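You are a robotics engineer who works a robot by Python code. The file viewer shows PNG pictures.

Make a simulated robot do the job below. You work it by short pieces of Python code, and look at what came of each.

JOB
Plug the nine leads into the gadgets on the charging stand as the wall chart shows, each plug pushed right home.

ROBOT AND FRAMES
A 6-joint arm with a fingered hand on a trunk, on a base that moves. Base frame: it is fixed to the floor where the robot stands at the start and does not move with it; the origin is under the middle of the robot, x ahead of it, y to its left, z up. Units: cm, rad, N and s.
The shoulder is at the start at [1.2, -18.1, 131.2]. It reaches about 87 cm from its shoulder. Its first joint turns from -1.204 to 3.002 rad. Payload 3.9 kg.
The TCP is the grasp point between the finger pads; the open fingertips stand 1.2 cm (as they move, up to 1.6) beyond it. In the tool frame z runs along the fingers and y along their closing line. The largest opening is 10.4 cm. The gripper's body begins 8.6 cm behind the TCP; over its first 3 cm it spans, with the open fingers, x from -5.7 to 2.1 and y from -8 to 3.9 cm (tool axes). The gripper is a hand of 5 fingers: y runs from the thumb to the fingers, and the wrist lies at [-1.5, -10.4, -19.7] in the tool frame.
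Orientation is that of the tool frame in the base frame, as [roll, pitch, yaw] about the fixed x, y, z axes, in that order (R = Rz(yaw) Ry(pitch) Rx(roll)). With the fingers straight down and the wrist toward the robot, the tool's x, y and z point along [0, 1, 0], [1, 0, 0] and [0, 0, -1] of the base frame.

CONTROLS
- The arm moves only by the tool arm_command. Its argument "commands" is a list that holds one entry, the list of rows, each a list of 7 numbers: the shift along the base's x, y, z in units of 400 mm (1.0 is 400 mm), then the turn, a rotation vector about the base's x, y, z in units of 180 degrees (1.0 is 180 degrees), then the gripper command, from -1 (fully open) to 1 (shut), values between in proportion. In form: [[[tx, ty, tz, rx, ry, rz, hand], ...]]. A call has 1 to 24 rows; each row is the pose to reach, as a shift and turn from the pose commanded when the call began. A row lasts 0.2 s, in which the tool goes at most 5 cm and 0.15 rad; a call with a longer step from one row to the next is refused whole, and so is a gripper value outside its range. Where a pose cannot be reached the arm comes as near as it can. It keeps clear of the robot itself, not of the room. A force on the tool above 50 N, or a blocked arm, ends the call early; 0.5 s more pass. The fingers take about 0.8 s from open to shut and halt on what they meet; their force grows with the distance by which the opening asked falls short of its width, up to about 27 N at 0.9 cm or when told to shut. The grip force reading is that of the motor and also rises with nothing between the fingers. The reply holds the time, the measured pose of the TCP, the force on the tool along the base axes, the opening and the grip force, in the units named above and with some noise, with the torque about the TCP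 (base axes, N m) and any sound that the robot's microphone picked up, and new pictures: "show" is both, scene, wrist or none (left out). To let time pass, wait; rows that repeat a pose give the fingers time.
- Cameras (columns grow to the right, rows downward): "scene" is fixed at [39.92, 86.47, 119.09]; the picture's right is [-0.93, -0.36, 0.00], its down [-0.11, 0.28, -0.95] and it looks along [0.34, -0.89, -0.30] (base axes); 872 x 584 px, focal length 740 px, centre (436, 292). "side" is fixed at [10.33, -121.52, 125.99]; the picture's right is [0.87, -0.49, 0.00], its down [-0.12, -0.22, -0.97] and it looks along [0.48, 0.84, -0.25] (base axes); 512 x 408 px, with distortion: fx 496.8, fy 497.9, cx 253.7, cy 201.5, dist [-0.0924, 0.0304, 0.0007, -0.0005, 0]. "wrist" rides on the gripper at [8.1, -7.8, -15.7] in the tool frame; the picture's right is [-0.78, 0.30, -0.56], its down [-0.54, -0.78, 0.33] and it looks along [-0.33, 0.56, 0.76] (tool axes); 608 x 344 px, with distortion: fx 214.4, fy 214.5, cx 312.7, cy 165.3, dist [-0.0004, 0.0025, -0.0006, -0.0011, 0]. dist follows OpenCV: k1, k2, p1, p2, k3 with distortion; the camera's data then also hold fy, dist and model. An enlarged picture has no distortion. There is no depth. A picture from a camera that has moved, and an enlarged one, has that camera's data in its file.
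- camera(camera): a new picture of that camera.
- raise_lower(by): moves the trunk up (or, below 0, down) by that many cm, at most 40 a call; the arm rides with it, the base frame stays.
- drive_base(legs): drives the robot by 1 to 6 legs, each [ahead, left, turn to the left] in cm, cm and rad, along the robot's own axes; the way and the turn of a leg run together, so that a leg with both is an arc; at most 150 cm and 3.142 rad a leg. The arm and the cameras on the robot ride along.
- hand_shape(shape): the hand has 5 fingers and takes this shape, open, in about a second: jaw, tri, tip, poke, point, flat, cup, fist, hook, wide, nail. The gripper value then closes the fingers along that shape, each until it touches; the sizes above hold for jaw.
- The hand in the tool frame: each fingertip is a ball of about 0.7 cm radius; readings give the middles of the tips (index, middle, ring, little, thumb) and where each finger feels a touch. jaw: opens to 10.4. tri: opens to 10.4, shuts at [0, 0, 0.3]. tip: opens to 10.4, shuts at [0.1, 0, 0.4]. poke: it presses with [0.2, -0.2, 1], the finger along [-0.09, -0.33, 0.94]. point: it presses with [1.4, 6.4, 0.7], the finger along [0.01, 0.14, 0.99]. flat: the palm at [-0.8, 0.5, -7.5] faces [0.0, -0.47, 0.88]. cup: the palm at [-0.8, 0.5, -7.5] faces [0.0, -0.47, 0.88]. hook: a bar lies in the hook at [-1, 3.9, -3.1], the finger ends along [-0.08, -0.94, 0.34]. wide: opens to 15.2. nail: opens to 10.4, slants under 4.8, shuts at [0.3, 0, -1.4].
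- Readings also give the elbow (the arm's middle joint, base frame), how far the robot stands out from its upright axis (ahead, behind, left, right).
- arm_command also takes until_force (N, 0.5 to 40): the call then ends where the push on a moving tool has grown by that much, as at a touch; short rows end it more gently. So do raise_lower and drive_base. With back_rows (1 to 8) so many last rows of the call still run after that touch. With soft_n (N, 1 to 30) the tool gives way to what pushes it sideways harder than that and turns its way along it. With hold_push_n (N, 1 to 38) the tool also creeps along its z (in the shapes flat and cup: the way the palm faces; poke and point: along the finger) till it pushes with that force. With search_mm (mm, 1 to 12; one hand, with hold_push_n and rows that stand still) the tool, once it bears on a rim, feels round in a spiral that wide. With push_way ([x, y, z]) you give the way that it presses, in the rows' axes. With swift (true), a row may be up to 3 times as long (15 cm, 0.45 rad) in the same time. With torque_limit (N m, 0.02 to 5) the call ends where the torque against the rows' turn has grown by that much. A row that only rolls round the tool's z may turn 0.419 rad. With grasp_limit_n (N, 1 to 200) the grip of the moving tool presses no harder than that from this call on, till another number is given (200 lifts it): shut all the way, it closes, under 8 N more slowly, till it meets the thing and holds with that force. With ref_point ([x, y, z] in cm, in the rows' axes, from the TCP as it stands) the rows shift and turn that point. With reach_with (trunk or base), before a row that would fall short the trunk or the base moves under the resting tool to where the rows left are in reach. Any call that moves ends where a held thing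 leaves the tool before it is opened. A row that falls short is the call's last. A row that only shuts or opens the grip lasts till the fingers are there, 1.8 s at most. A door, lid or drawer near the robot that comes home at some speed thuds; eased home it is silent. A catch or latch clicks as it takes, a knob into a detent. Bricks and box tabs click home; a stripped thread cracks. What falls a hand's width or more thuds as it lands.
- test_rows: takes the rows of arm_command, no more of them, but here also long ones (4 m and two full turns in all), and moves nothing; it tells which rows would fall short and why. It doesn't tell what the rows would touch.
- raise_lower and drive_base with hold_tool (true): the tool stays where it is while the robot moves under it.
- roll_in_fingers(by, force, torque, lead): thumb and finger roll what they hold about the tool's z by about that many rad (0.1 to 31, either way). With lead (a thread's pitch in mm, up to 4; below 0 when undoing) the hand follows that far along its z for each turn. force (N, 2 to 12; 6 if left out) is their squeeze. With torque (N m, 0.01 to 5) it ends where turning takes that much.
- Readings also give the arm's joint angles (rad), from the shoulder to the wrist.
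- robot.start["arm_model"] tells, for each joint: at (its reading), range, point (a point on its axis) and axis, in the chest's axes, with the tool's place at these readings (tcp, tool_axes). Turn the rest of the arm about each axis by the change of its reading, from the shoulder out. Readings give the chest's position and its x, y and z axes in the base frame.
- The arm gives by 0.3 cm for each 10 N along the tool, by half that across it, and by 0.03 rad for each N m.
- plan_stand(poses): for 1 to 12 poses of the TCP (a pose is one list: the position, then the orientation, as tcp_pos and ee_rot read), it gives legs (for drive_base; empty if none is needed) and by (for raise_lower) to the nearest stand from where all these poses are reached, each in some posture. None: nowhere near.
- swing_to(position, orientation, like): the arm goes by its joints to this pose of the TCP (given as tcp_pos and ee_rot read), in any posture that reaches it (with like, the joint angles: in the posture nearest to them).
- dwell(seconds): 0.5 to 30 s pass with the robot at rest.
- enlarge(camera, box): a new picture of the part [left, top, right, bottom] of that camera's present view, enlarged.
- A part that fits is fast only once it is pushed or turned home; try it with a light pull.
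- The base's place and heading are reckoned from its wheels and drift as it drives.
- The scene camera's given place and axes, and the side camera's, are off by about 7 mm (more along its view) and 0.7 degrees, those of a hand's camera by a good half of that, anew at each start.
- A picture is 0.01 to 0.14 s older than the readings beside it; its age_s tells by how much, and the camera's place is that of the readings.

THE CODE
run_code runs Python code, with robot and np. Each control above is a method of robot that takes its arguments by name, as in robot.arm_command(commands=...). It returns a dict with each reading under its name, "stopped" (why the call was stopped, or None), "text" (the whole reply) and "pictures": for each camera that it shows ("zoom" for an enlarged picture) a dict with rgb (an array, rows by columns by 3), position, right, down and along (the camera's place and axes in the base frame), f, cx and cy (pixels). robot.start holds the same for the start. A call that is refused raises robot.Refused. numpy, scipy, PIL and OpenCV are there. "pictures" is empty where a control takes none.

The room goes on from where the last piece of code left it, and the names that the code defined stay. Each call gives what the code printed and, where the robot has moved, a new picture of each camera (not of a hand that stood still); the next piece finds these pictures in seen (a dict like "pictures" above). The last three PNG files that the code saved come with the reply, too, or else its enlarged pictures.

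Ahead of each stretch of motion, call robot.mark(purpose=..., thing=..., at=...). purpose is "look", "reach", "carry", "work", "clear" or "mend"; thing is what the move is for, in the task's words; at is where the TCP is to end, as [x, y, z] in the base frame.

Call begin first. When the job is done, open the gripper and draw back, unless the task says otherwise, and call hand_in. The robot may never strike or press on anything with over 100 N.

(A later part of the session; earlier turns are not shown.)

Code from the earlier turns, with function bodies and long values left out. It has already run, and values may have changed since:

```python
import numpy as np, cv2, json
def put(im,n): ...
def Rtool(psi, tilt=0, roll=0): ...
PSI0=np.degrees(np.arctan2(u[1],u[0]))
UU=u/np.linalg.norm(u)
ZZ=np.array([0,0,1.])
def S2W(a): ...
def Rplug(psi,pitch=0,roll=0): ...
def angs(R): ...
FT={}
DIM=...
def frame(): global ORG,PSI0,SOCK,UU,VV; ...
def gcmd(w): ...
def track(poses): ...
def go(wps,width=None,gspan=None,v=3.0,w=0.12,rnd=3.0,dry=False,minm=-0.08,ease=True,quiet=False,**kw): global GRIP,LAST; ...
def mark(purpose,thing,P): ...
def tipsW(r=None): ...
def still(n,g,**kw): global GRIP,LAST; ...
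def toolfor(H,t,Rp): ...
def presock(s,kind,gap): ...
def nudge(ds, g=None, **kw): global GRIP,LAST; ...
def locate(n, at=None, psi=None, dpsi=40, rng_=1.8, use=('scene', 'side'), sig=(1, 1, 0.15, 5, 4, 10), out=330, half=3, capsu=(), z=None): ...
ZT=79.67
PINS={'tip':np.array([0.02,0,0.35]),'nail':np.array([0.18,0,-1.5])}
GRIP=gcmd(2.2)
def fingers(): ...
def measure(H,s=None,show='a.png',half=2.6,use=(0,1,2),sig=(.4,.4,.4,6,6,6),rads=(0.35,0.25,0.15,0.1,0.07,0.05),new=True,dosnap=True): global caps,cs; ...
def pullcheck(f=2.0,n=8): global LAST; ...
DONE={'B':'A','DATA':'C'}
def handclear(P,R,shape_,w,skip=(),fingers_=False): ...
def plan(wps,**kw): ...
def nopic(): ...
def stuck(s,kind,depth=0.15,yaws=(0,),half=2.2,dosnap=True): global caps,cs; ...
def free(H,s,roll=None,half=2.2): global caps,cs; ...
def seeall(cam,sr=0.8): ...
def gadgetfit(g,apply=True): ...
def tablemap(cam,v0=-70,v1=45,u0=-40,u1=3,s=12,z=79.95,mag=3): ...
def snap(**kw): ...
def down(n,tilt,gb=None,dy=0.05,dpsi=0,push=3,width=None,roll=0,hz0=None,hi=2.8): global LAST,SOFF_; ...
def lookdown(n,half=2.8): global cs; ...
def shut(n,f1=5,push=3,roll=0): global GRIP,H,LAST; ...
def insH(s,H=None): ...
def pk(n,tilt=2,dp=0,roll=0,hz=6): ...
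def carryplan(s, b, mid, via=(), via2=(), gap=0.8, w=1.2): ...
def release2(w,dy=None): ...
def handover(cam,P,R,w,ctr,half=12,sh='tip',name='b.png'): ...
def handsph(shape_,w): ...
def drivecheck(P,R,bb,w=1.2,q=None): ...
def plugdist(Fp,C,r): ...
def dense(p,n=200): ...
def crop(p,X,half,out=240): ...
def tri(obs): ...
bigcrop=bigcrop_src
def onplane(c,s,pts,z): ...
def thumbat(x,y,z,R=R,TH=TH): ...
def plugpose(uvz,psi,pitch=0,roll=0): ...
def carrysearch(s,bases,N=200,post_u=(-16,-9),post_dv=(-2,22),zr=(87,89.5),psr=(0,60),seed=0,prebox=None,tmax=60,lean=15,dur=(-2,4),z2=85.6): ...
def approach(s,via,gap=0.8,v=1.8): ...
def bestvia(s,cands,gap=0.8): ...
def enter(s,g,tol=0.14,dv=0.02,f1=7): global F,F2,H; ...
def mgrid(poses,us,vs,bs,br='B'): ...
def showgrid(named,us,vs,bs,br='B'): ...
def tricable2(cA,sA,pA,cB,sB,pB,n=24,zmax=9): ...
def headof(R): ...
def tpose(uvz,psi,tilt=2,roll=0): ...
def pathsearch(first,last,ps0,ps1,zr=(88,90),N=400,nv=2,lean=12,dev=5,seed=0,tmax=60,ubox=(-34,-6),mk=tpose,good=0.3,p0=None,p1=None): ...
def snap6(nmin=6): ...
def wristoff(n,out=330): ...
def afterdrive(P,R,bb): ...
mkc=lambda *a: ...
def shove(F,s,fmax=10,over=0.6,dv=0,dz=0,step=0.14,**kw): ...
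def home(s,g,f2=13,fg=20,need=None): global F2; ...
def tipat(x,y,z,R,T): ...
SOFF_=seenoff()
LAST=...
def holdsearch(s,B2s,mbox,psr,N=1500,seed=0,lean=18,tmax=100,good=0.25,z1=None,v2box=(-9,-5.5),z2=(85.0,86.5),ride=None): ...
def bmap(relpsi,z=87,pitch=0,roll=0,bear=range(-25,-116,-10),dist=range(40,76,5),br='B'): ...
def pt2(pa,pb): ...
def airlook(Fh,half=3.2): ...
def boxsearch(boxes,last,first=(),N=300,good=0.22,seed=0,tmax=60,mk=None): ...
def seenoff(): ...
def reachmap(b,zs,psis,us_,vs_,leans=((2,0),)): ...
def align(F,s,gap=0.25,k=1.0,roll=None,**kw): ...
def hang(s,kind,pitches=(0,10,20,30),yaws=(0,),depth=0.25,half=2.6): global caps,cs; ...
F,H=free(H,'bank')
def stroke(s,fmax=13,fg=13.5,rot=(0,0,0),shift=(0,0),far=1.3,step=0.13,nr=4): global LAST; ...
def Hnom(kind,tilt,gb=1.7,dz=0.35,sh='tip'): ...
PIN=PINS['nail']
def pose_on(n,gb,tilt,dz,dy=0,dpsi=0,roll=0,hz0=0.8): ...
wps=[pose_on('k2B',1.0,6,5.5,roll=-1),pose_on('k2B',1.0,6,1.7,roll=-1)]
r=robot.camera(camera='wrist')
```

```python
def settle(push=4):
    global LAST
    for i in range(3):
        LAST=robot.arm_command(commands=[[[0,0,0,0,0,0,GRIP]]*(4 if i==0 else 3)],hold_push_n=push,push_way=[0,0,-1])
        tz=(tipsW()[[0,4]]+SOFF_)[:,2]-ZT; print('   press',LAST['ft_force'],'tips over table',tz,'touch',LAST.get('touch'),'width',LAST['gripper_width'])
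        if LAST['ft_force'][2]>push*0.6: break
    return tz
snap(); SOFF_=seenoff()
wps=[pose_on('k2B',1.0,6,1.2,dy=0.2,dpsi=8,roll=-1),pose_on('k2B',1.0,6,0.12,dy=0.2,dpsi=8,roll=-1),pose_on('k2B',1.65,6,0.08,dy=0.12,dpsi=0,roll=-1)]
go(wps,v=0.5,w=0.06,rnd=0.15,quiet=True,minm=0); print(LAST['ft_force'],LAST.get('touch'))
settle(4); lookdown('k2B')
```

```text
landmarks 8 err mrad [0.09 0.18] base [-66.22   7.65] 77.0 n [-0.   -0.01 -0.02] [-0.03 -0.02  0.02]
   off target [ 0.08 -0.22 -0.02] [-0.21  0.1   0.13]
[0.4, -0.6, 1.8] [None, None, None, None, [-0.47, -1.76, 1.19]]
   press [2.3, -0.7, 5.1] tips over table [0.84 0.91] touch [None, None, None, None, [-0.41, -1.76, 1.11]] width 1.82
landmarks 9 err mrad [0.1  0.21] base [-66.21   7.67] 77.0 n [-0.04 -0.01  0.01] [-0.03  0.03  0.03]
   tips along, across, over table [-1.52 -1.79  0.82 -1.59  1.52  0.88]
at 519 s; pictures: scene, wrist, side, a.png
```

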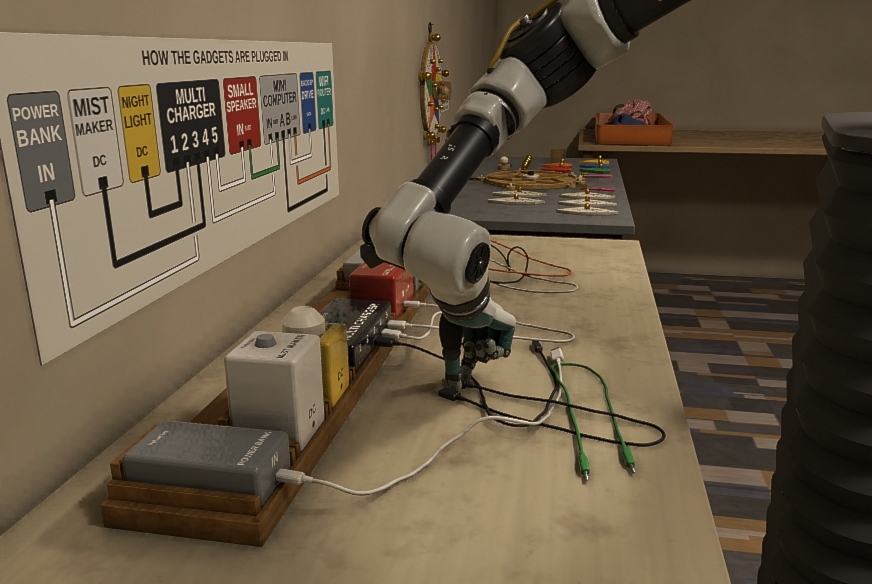

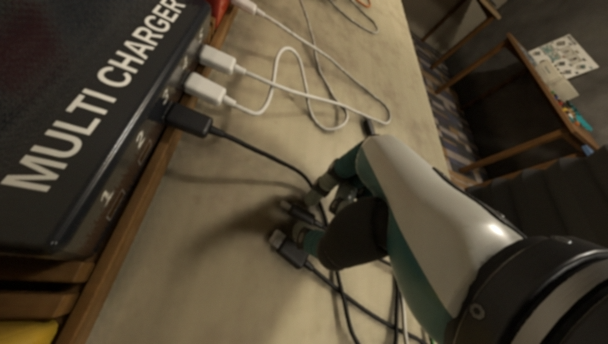

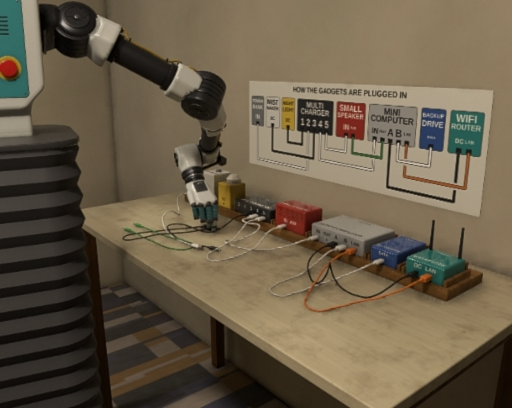

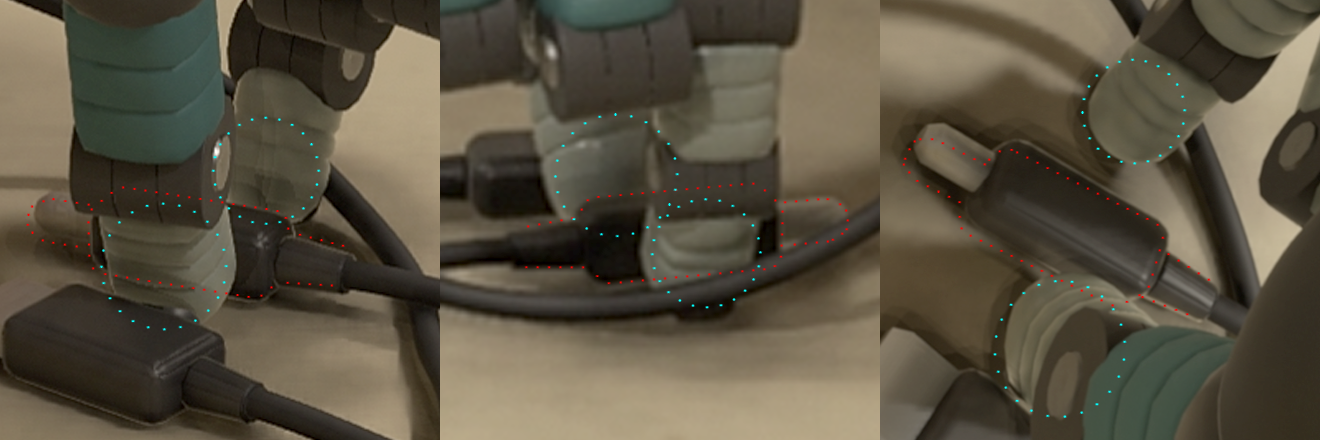

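```python
shut('k2B',8,3); print(LAST['finger_force'])
mark('carry','black lead\'s barrel plug to the night light',toolfor(H,presock('light','D',0.8),Rplug(PSI0))[0])
nudge([ZZ*0.5,ZZ*1.2,ZZ*2.0,ZZ*2.8],grasp_limit_n=11)
F,H=measure(H)
print(LAST['finger_force'],LAST['fingertips'][0],LAST['fingertips'][4])
```

```text
shut: width 0.51 tips [0.11 0.82 0.43] [-0.02 -1.34  0.33] over table [0.87 0.92] touch [[0.1, 0.21, 0.41], None, None, None, [-0.14, -1.18, 0.77]] in hand [ 1.49 -0.22  0.97]
7.9
tcp [-12.09   3.5   83.45] force u,v,z [-0.24  0.44 -0.1 ] width 0.5 grip 10.7 None ['touch: [[0.24, 0.45, 0.42], -, -, -, [0.03, -0.75, 0.28]]']
landmarks 10 err mrad [0.12 0.34] base [-66.21   7.68] 77.0 n [ 0.09 -0.04 -0.06] [-0.01  0.04  0.04]
plug [-10.4    3.35  82.83] yaw,pitch,roll [-9.01 -0.57  2.09] q [1.0, 0.87, 0.96] | in hand [ 1.67 -0.3   0.76] moved [ 0.18 -0.08 -0.21] [-0.25 -1.54  5.83]
10.7 [0.19, 0.8, 0.35] [-0.07, -1.2, 0.32]
at 521 s; pictures: scene, wrist, side, a.png
```

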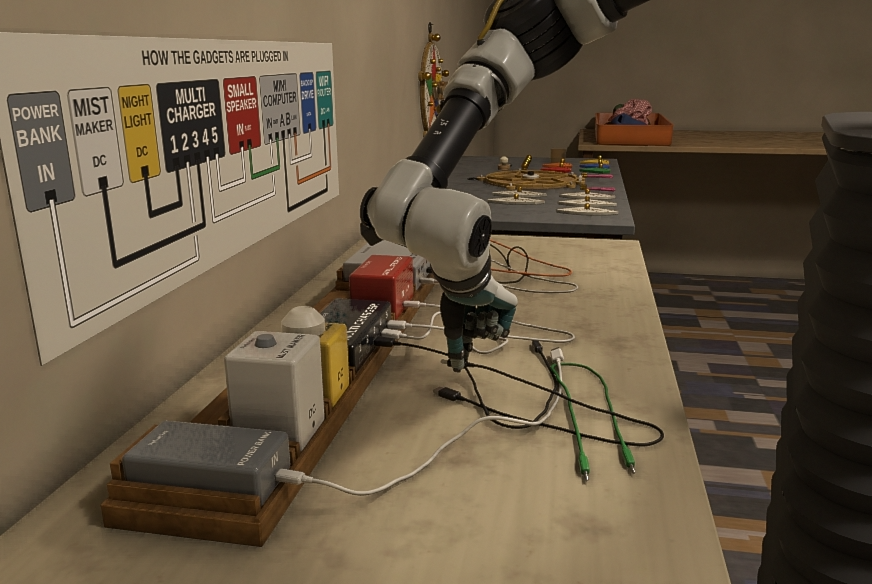

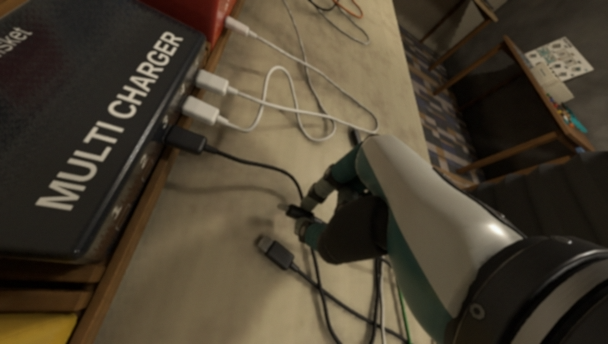

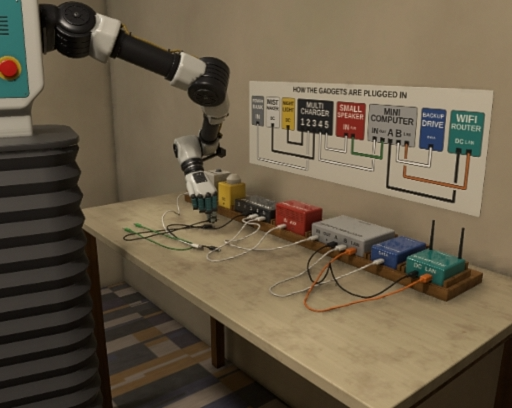

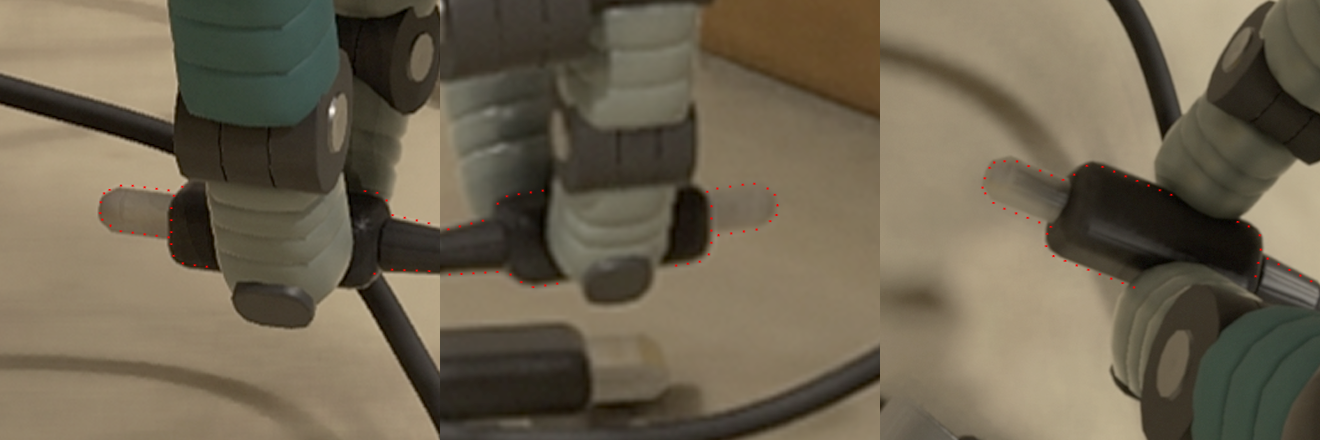

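```python
gadgetfit('light'); print(handclear(*toolfor(H,SOCK['light']+UU*0.1,Rplug(PSI0)),'tip',0.6))
ROLL=0
via=bestvia('light',[[((-8,8.5,85.3),-6),((-4.2,13.8,84.3),-1)]])
approach('light',via,gap=0.8,v=1.8)
F,H=free(H,'light'); print(LAST['finger_force'])
```

```text
light shift [-0.01  0.01] deg 0.0 seen [2, 2] res 0.9
(0.33, 3, [0.4, -2.9, -6.3])
0.12 [((-8, 8.5, 85.3), -6), ((-4.2, 13.8, 84.3), -1)]
   rows 10 margin 0.12 at 6 arm clear 7.7 hand clear (2.12, 3, [0.4, -2.9, -6.3]) at 9 end q [ 0.07  0.92  1.   -2.64  1.85 -0.56]
   off target [ 0.12  0.02 -0.01] [-0.04 -0.27 -0.06]
landmarks 4 err mrad [0.12 0.41] base [-66.2    7.68] 77.0 n [-0.04  0.02 -0.05] [ 0.01 -0.04 -0.05]
TIP u,v,z [-0.52 -0.21  0.12] yaw,pitch,roll [-6.18  0.91 -0.72] q [0.9, 0.66, 0.98] | in hand [ 1.81 -0.14  0.74] [-0.6  -6.05  2.48]
11.1
at 524 s; pictures: scene, wrist, side, a.png
```

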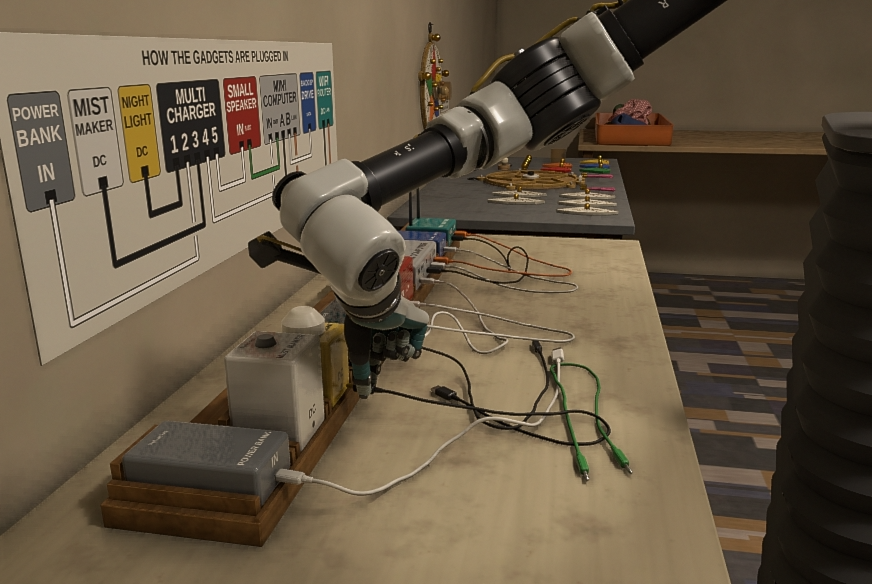

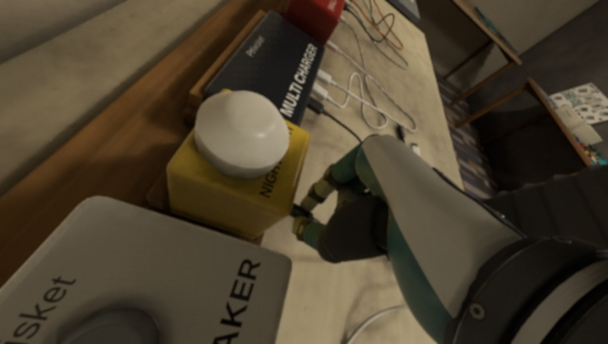

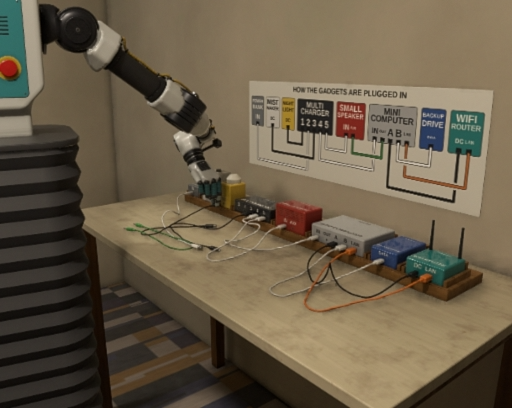

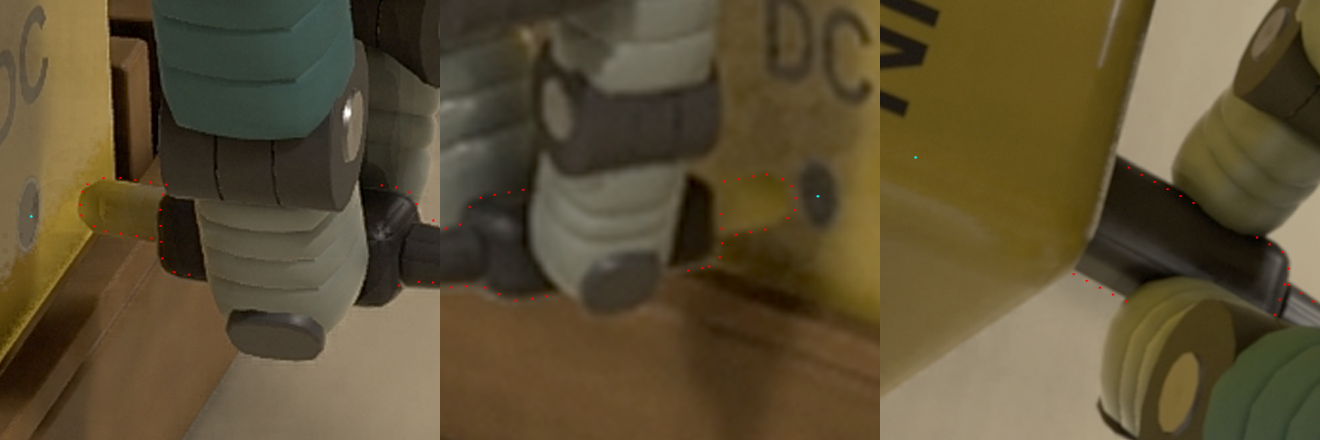

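```python
so=seenoff(); ws=[toolfor(H,SOCK['light']+UU*x,Rplug(PSI0-1,0,angs(F['R'])[2])) for x in(-1.2,0,0.4)]
ms,qs=track([(P-so,R) for P,R in ws]); print(ms, handclear(*ws[1],'tip',0.6)); assert ms.min()>0.03
mark('work','black lead\'s barrel plug into the night light',toolfor(H,SOCK['light'],Rplug(PSI0))[0])
align(F,'light',0.28,k=0.85); F,H=free(H,'light')
```

```text
[0.18 0.18 0.17] (0.77, 3, [0.4, -2.9, -6.3])
   off target [-0.04  0.07  0.09] [-0.19  0.05  0.11]
landmarks 6 err mrad [0.18 0.42] base [-66.19   7.7 ] 77.0 n [-0.03 -0.05  0.01] [-0.06 -0.11 -0.03]
TIP u,v,z [-0.29 -0.05 -0.03] yaw,pitch,roll [-1.68 -0.44 -0.92] q [0.65, 0.83, 0.89] | in hand [ 1.84 -0.1   0.79] [-1.39 -6.6   2.26]
at 525 s; pictures: scene, wrist, side, a.png
```

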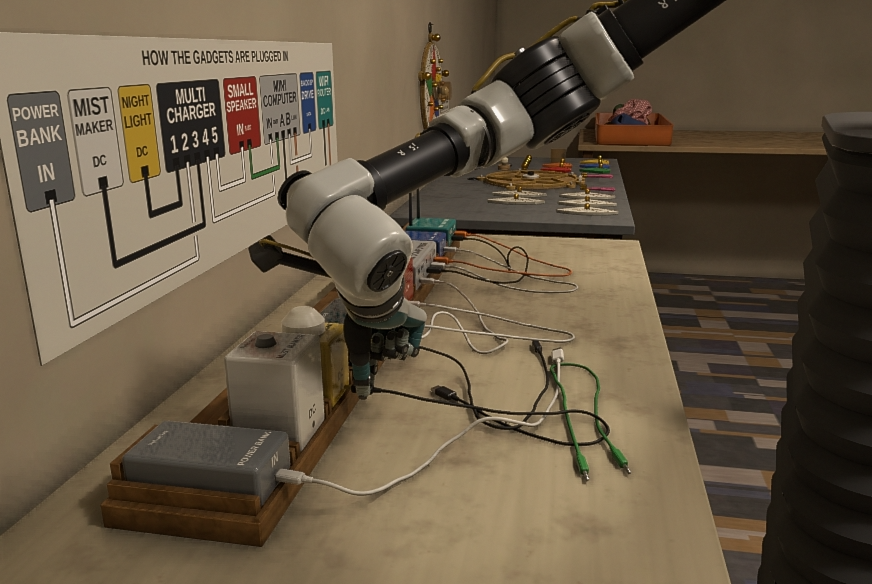

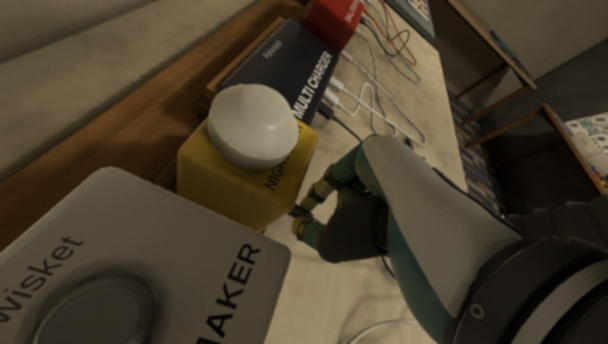

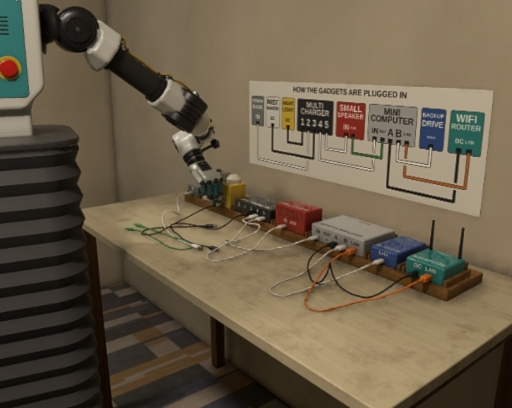

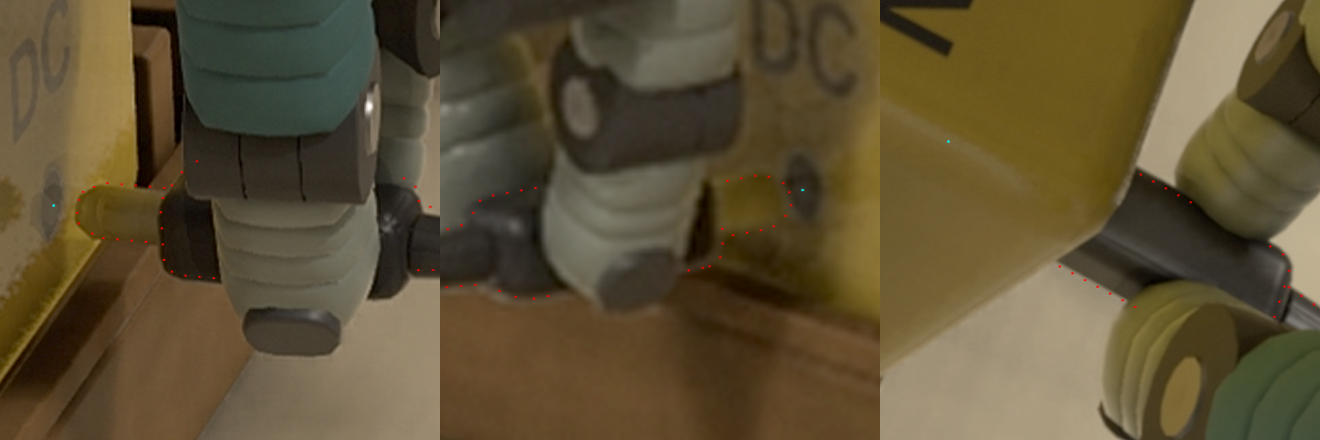

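```python
r=shove(F,'light',fmax=7,over=0.3,dv=0.0); print('snap',r,LAST['fingertips'][0],LAST['fingertips'][4])
gadgetfit('light'); F2=stuck('light','D',yaws=(-4,0,4),depth=DIM['D'][3]-(0.1 if r else 0.45))
```

```text
tcp [-2.26 14.41 84.44] force u,v,z [-3.3  -1.28  0.2 ] width 0.42 grip 10.8 stopped in row 12: the force on the tool changed by as much as was asked; the commanded pose now lies on the row's line, as far along as the tool got ['touch: [[0.15, 0.43, 0.42], -, -, -, [0.1, -0.66, 0.22]]']
tool from home u,v,z [-0.35  0.12  0.14]
snap False [0.19, 0.8, 0.35] [0.12, -1.25, 0.31]
light shift [-0.01  0.01] deg 0.0 seen [0, 0] res 0.0
landmarks 6 err mrad [0.28 0.43] base [-66.19   7.69] 77.0 n [0.03 0.06 0.05] [-0.14 -0.08 -0.07]
shoulder [-0.42  0.12  0.08] yaw,pitch,roll [-1.35 -0.6  -1.02] [1.0, 0.96, 0.79] tip [0.53 0.09 0.07] in hand [ 1.71 -0.17  0.8 ] tips [0.19, 0.8, 0.35] [0.12, -1.25, 0.31]
at 528 s; pictures: scene, wrist, side, a.png
```

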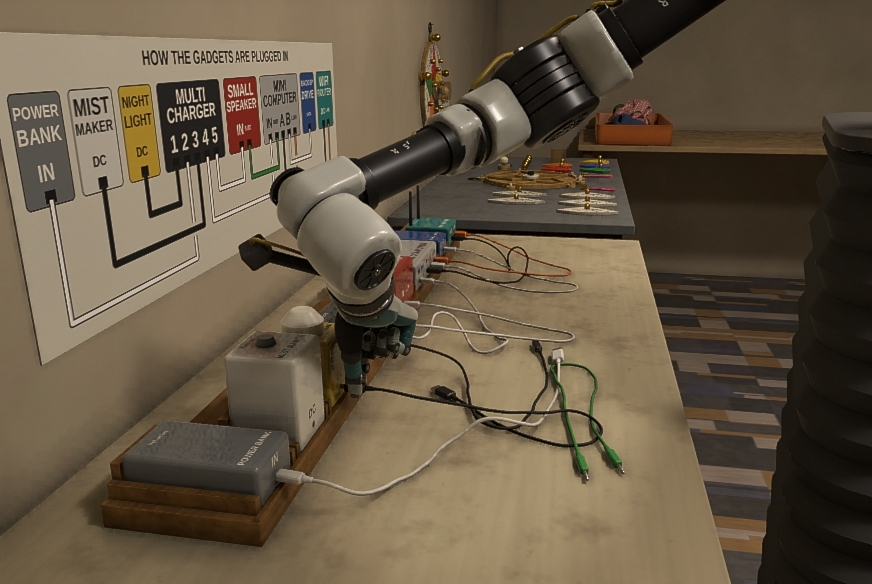

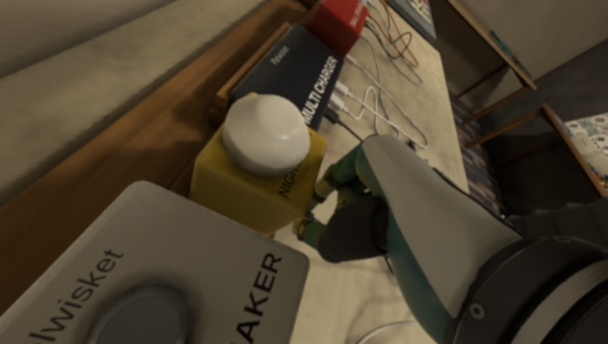

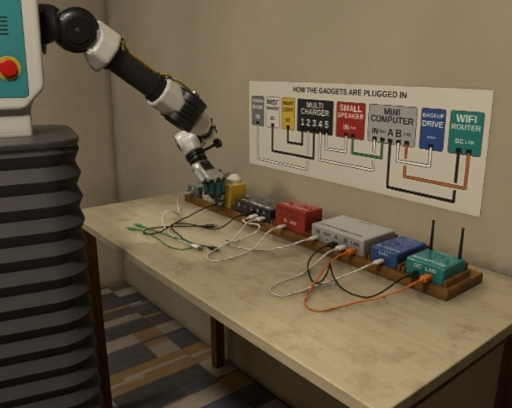

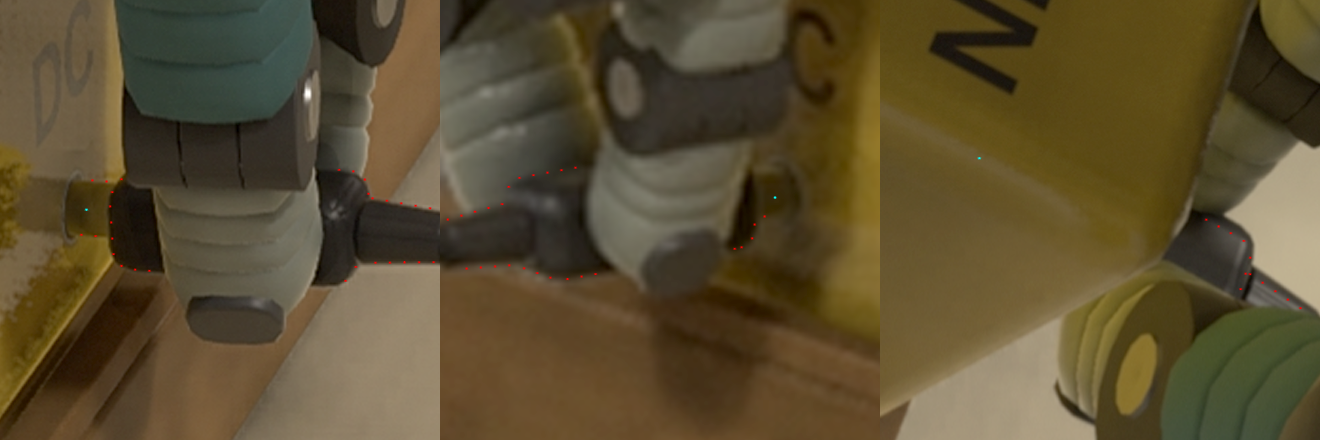

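```python
r=stroke('light',13,17,rot=(0,0,0),shift=(0,0),far=1.3); print('snap',r)
if r: pullcheck(2.0,8)
gadgetfit('light'); F2=stuck('light','D',yaws=(-4,0,4),depth=DIM['D'][3]-(0.08 if r else 0.3))
```

```text
tcp [-1.5  14.28 84.25] force u,v,z [-14.53  -2.32   1.29] moment [0.0, 0.06, 0.0] width 0.39 grip 17.3 None ['touch: [[0.06, 0.56, 0.29], -, -, -, [-0.09, -0.57, 0.26]]', 'heard: snap'] [0.08, 0.88, 0.41] [-0.05, -1.13, 0.29]
snap True
pull: came back 0.49 force u 3.3 None ['mean force: [0.03, -0.45, -0.21]']
light shift [-0.01  0.01] deg 0.0 seen [0, 0] res 0.0
landmarks 7 err mrad [0.25 0.54] base [-66.21   7.68] 77.1 n [0.01 0.03 0.06] [-0.03 -0.03 -0.05]
shoulder [-0.13  0.18  0.05] yaw,pitch,roll [-1.32  0.29  0.56] [0.96, 0.96, 0.1] tip [0.82 0.16 0.06] in hand [ 1.79 -0.1   0.82] tips [0.1, 0.8, 0.39] [0.24, -1.23, 0.29]
at 532 s; pictures: scene, wrist, side, a.png
```

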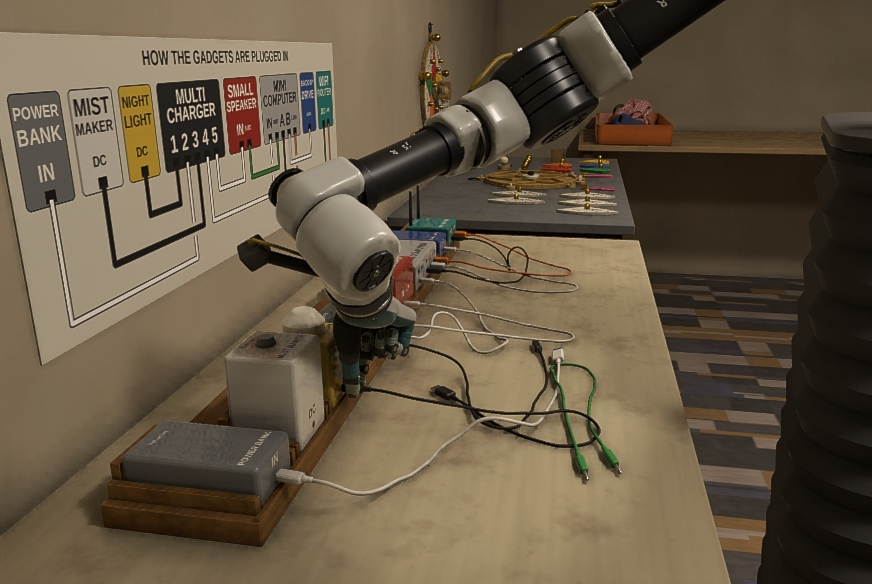

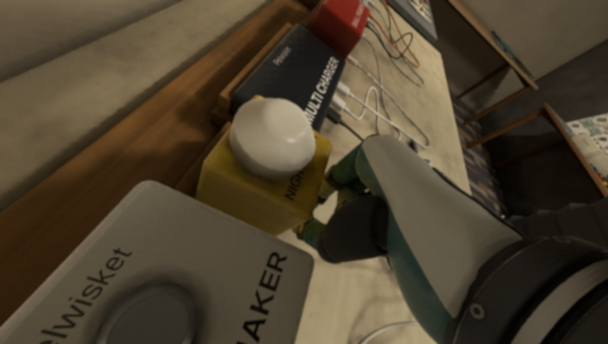

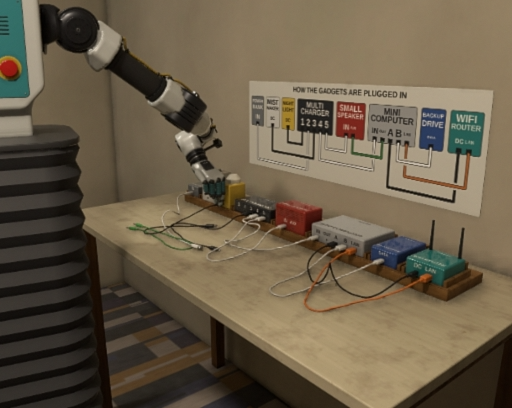

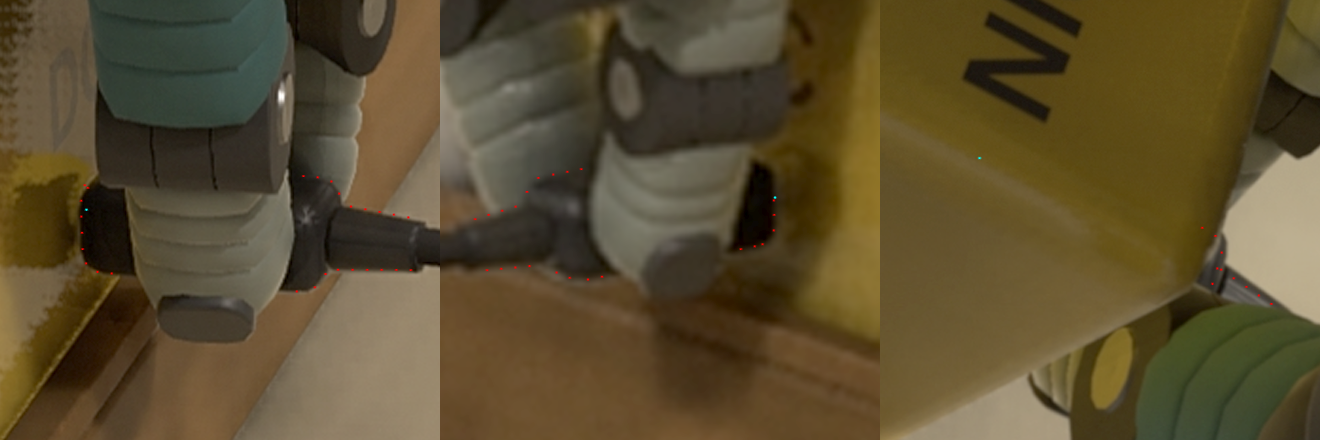

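```python
DONE['light']='D'
ims=locate('k2A',at=(-11,6.5),psi=-30,dpsi=30,half=4,out=400)
put(np.hstack(ims),'b.png')
put(np.vstack([tablemap('scene',-20,35,-38,3,16),tablemap('side',-20,35,-38,3,16)]),'c.png')
X=S2W([-22,7,80.3]); ims=[bigcrop(k,X,12,800)[2] for k in('scene','side')]; put(np.hstack(ims),'a.png')
```

```text
k2A [-9.65  5.91 80.11] [-40.34  -0.2   -0.47] [0.95, 0.88] 19.5
at 532 s; pictures: b.png, c.png, a.png
```

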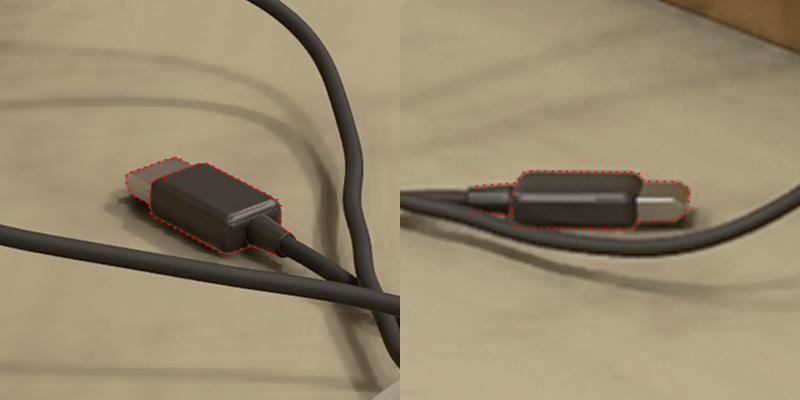

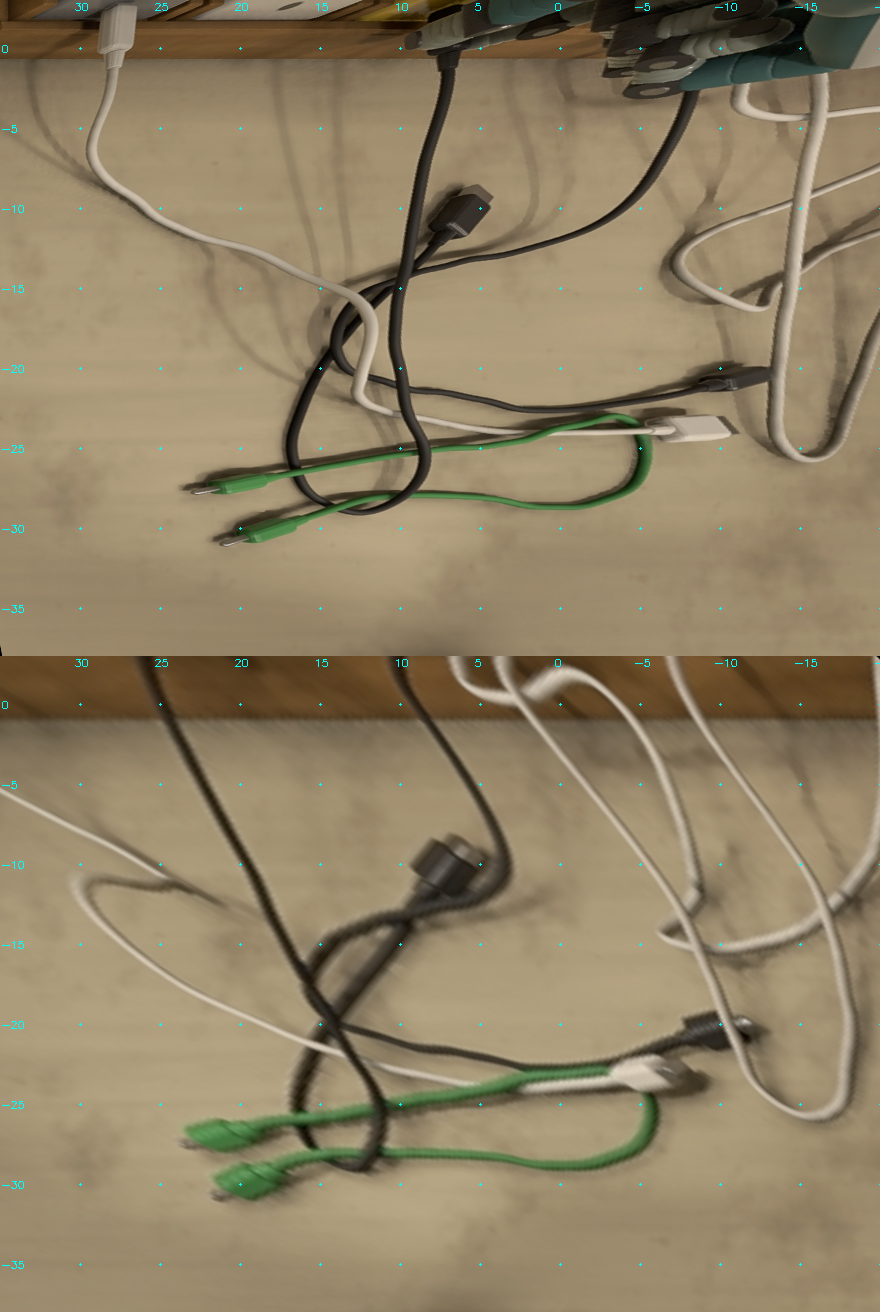

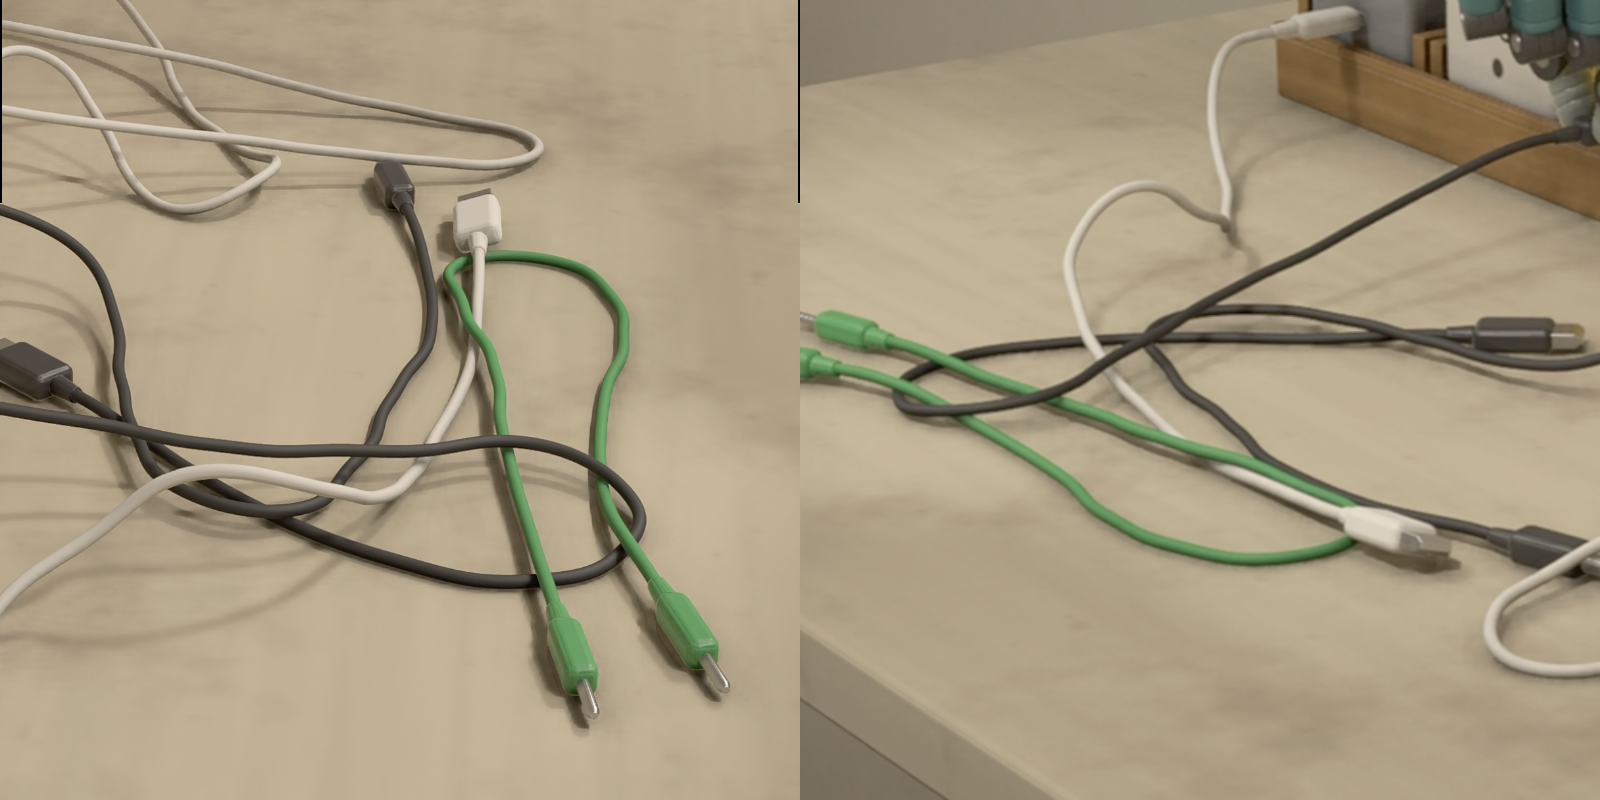

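```python
ims=locate('g1',at=(-27.3,20.3),psi=95,dpsi=25,half=4,out=350)+locate('g2',at=(-30,18.7),psi=105,dpsi=25,half=4,out=350)
put(np.hstack(ims),'b.png')
X=S2W([-15,15,81.5]); cA,sA,iA=bigcrop('scene',X,15,800); cB,sB,iB=bigcrop('side',X,15,800); put(np.hstack([iA,iB]),'a.png')
PIN=PINS['tip']
def site(u,v,ps,tilt=2,hz=4): 
    R=Rtool(PSI0+ps,tilt); P=S2W([u,v,ZT+0.8])-R@PIN; return [(P+ZZ*hz,R),(P,R)]
named={'g1':pk('g1',2,hz=4),'g2':pk('g2',2,hz=4),'s90':site(-9,14,90),'s60':site(-9,14,60),'s30':site(-9,14,30),'s0':site(-9,14,0)}
Gs=showgrid(named,(-66,-72,-78),range(4,50,4),(35,45,55,65))
```

```text
g1 [-27.47  21.77  80.1 ] [102.04  -1.44   1.53] [0.87, 0.85] 18.0
g2 [-30.52  20.    80.11] [109.24  -2.69   3.2 ] [0.94, 0.87] 17.3
v           4     8    12    16    20    24    28    32    36    40    44    48
-66  35 g1        .     .     .     .     .     .     .     .     .     .     .     .
-66  35 g2        .     .     .     .     .     .     .     .     .     .     .     .
-66  35 s90       .     .     .     .     .  0.02  0.11     .     .     .     .     .
-66  35 s60    0.17  0.11  0.01     .     .     .     .     .     .     .     .     .
-66  35 s30    0.12  0.19  0.20  0.11  0.00     .     .     .     .     .     .     .
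-66  35 s0        .  0.15  0.11  0.09  0.03     .     .     .     .     .     .     .
-66  45 g1     0.04     .     .     .     .     .     .     .     .     .     .     .
-66  45 g2        .     .     .     .     .     .     .     .     .     .     .     .
-66  45 s90       .     .     .     .     .  0.05  0.10     .     .     .     .     .
-66  45 s60    0.04     .     .     .     .     .     .     .     .     .     .     .
-66  45 s30    0.17  0.08     .     .     .     .     .     .     .     .     .     .
-66  45 s0     0.09  0.03     .     .     .     .     .     .     .     .     .     .
-66  55 g1        .     .     .     .     .     .     .     .     .     .     .     .
-66  55 g2        .     .     .     .     .     .     .     .     .     .     .     .
-66  55 s90       .     .     .     .  0.00  0.00     .     .     .     .     .     .
-66  55 s60       .     .     .     .     .     .  0.05     .     .     .     .     .
-66  55 s30       .     .     .     .     .     .  0.10     .     .     .     .     .
-66  55 s0        .     .     .     .     .  0.06  0.17     .     .     .     .     .
-66  65 g1        .     .     .     .     .     .     .     .     .     .     .     .
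-66  65 g2        .     .     .     .     .  0.01     .     .     .     .     .     .
-66  65 s90       .     .     .     .     .     .     .     .     .     .     .     .
-66  65 s60       .     .     .  0.02  0.08  0.12     .     .     .     .     .     .
-66  65 s30       .     .     .  0.07  0.17  0.27  0.25     .     .     .     .     .
-66  65 s0        .     .  0.05  0.14  0.25  0.38  0.51     .     .     .     .     .
-72  35 g1        .     .     .     .     .     .     .     .     .     .     .     .
-72  35 g2        .     .     .     .     .     .  0.00     .     .     .     .     .
-72  35 s90       .     .     .     .     .  0.09  0.20  0.32  0.24  0.08     .     .
-72  35 s60    0.16  0.07     .     .     .     .     .     .     .  0.06  0.16  0.27
-72  35 s30       .  0.23  0.18  0.09  0.00     .     .     .     .     .     .     .
-72  35 s0        .     .     .     .  0.06     .     .     .     .     .     .     .
-72  45 g1        .     .     .     .     .     .     .     .     .     .     .     .
-72  45 g2        .     .     .     .     .     .     .     .     .     .     .     .
-72  45 s90       .     .     .     .  0.08  0.17  0.27  0.38  0.32  0.17     .     .
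-72  45 s60       .     .     .     .     .     .     .  0.04  0.12  0.20  0.29  0.40
-72  45 s30    0.14  0.06     .     .     .     .     .     .     .  0.08  0.17  0.25
-72  45 s0        .     .     .     .     .     .     .     .     .  0.00  0.08  0.14
-72  55 g1        .     .     .     .     .     .     .     .     .     .     .     .
-72  55 g2        .     .     .     .     .     .     .     .     .     .     .     .
-72  55 s90       .     .  0.01  0.08  0.14  0.19  0.18     .     .     .     .     .
-72  55 s60       .     .     .     .     .  0.04  0.12  0.18  0.22     .     .     .
-72  55 s30       .     .     .     .     .     .  0.08  0.17  0.26  0.35  0.26  0.10
-72  55 s0        .     .     .     .     .     .  0.06  0.16  0.26  0.35  0.43  0.41
-72  65 g1        .     .     .     .     .     .     .     .     .     .     .     .
-72  65 g2        .     .     .     .     .     .     .     .     .     .     .     .
-72  65 s90       .  0.05  0.10  0.12  0.08     .     .     .     .     .     .     .
-72  65 s60       .     .     .  0.08  0.15  0.21     .     .     .     .     .     .
-72  65 s30       .     .     .  0.05  0.16  0.27  0.36  0.19     .     .     .     .
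-72  65 s0        .     .     .  0.07  0.19  0.30  0.42  0.52  0.41  0.23  0.08  0.02
-78  35 g1        .     .     .     .     .     .  0.07  0.15  0.22  0.24  0.13     .
-78  35 g2        .     .     .     .  0.01  0.10  0.17  0.23  0.20     .     .     .
-78  35 s90       .     .     .     .  0.03  0.15  0.12  0.01     .     .  0.05     .
-78  35 s60       .  0.08     .     .     .     .     .     .     .  0.05  0.16  0.22
-78  35 s30       .     .     .     .  0.05     .     .     .     .     .     .     .
-78  35 s0        .     .     .     .     .     .     .     .     .     .     .     .
-78  45 g1        .     .     .     .     .     .  0.01  0.00     .     .     .     .
-78  45 g2        .     .     .     .     .  0.01     .     .     .     .     .     .
-78  45 s90       .     .     .  0.05  0.16  0.28  0.35  0.24  0.05     .  0.00  0.05
-78  45 s60       .     .     .     .     .     .     .  0.04  0.14  0.24  0.37  0.30
-78  45 s30       .     .  0.01     .     .     .     .     .     .     .  0.06  0.13
-78  45 s0        .     .     .     .     .     .     .     .     .     .     .     .
-78  55 g1        .     .     .     .     .     .     .     .     .     .     .     .
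-78  55 g2        .     .     .     .     .     .     .     .     .     .     .     .
-78  55 s90       .     .  0.09  0.18  0.28  0.39  0.36  0.24  0.09     .     .     .
-78  55 s60       .     .     .     .     .  0.06  0.15  0.24  0.33  0.44  0.35  0.23
-78  55 s30       .     .     .     .     .     .     .  0.09  0.19  0.28  0.37  0.28
-78  55 s0        .     .     .     .     .     .     .     .  0.03  0.10  0.00     .
-78  65 g1        .     .     .     .     .     .     .     .     .     .     .     .
-78  65 g2        .     .     .     .     .     .     .     .     .     .     .     .
-78  65 s90    0.06  0.14  0.22  0.29  0.35  0.18     .     .     .     .     .     .
-78  65 s60       .     .  0.00  0.10  0.18  0.27  0.33  0.11     .     .     .     .
-78  65 s30       .     .     .     .  0.10  0.21  0.31  0.41  0.38  0.23  0.14  0.11
-78  65 s0        .     .     .     .     .  0.11  0.22  0.25  0.21  0.14  0.03     .
at 532 s; pictures: b.png, a.png
```

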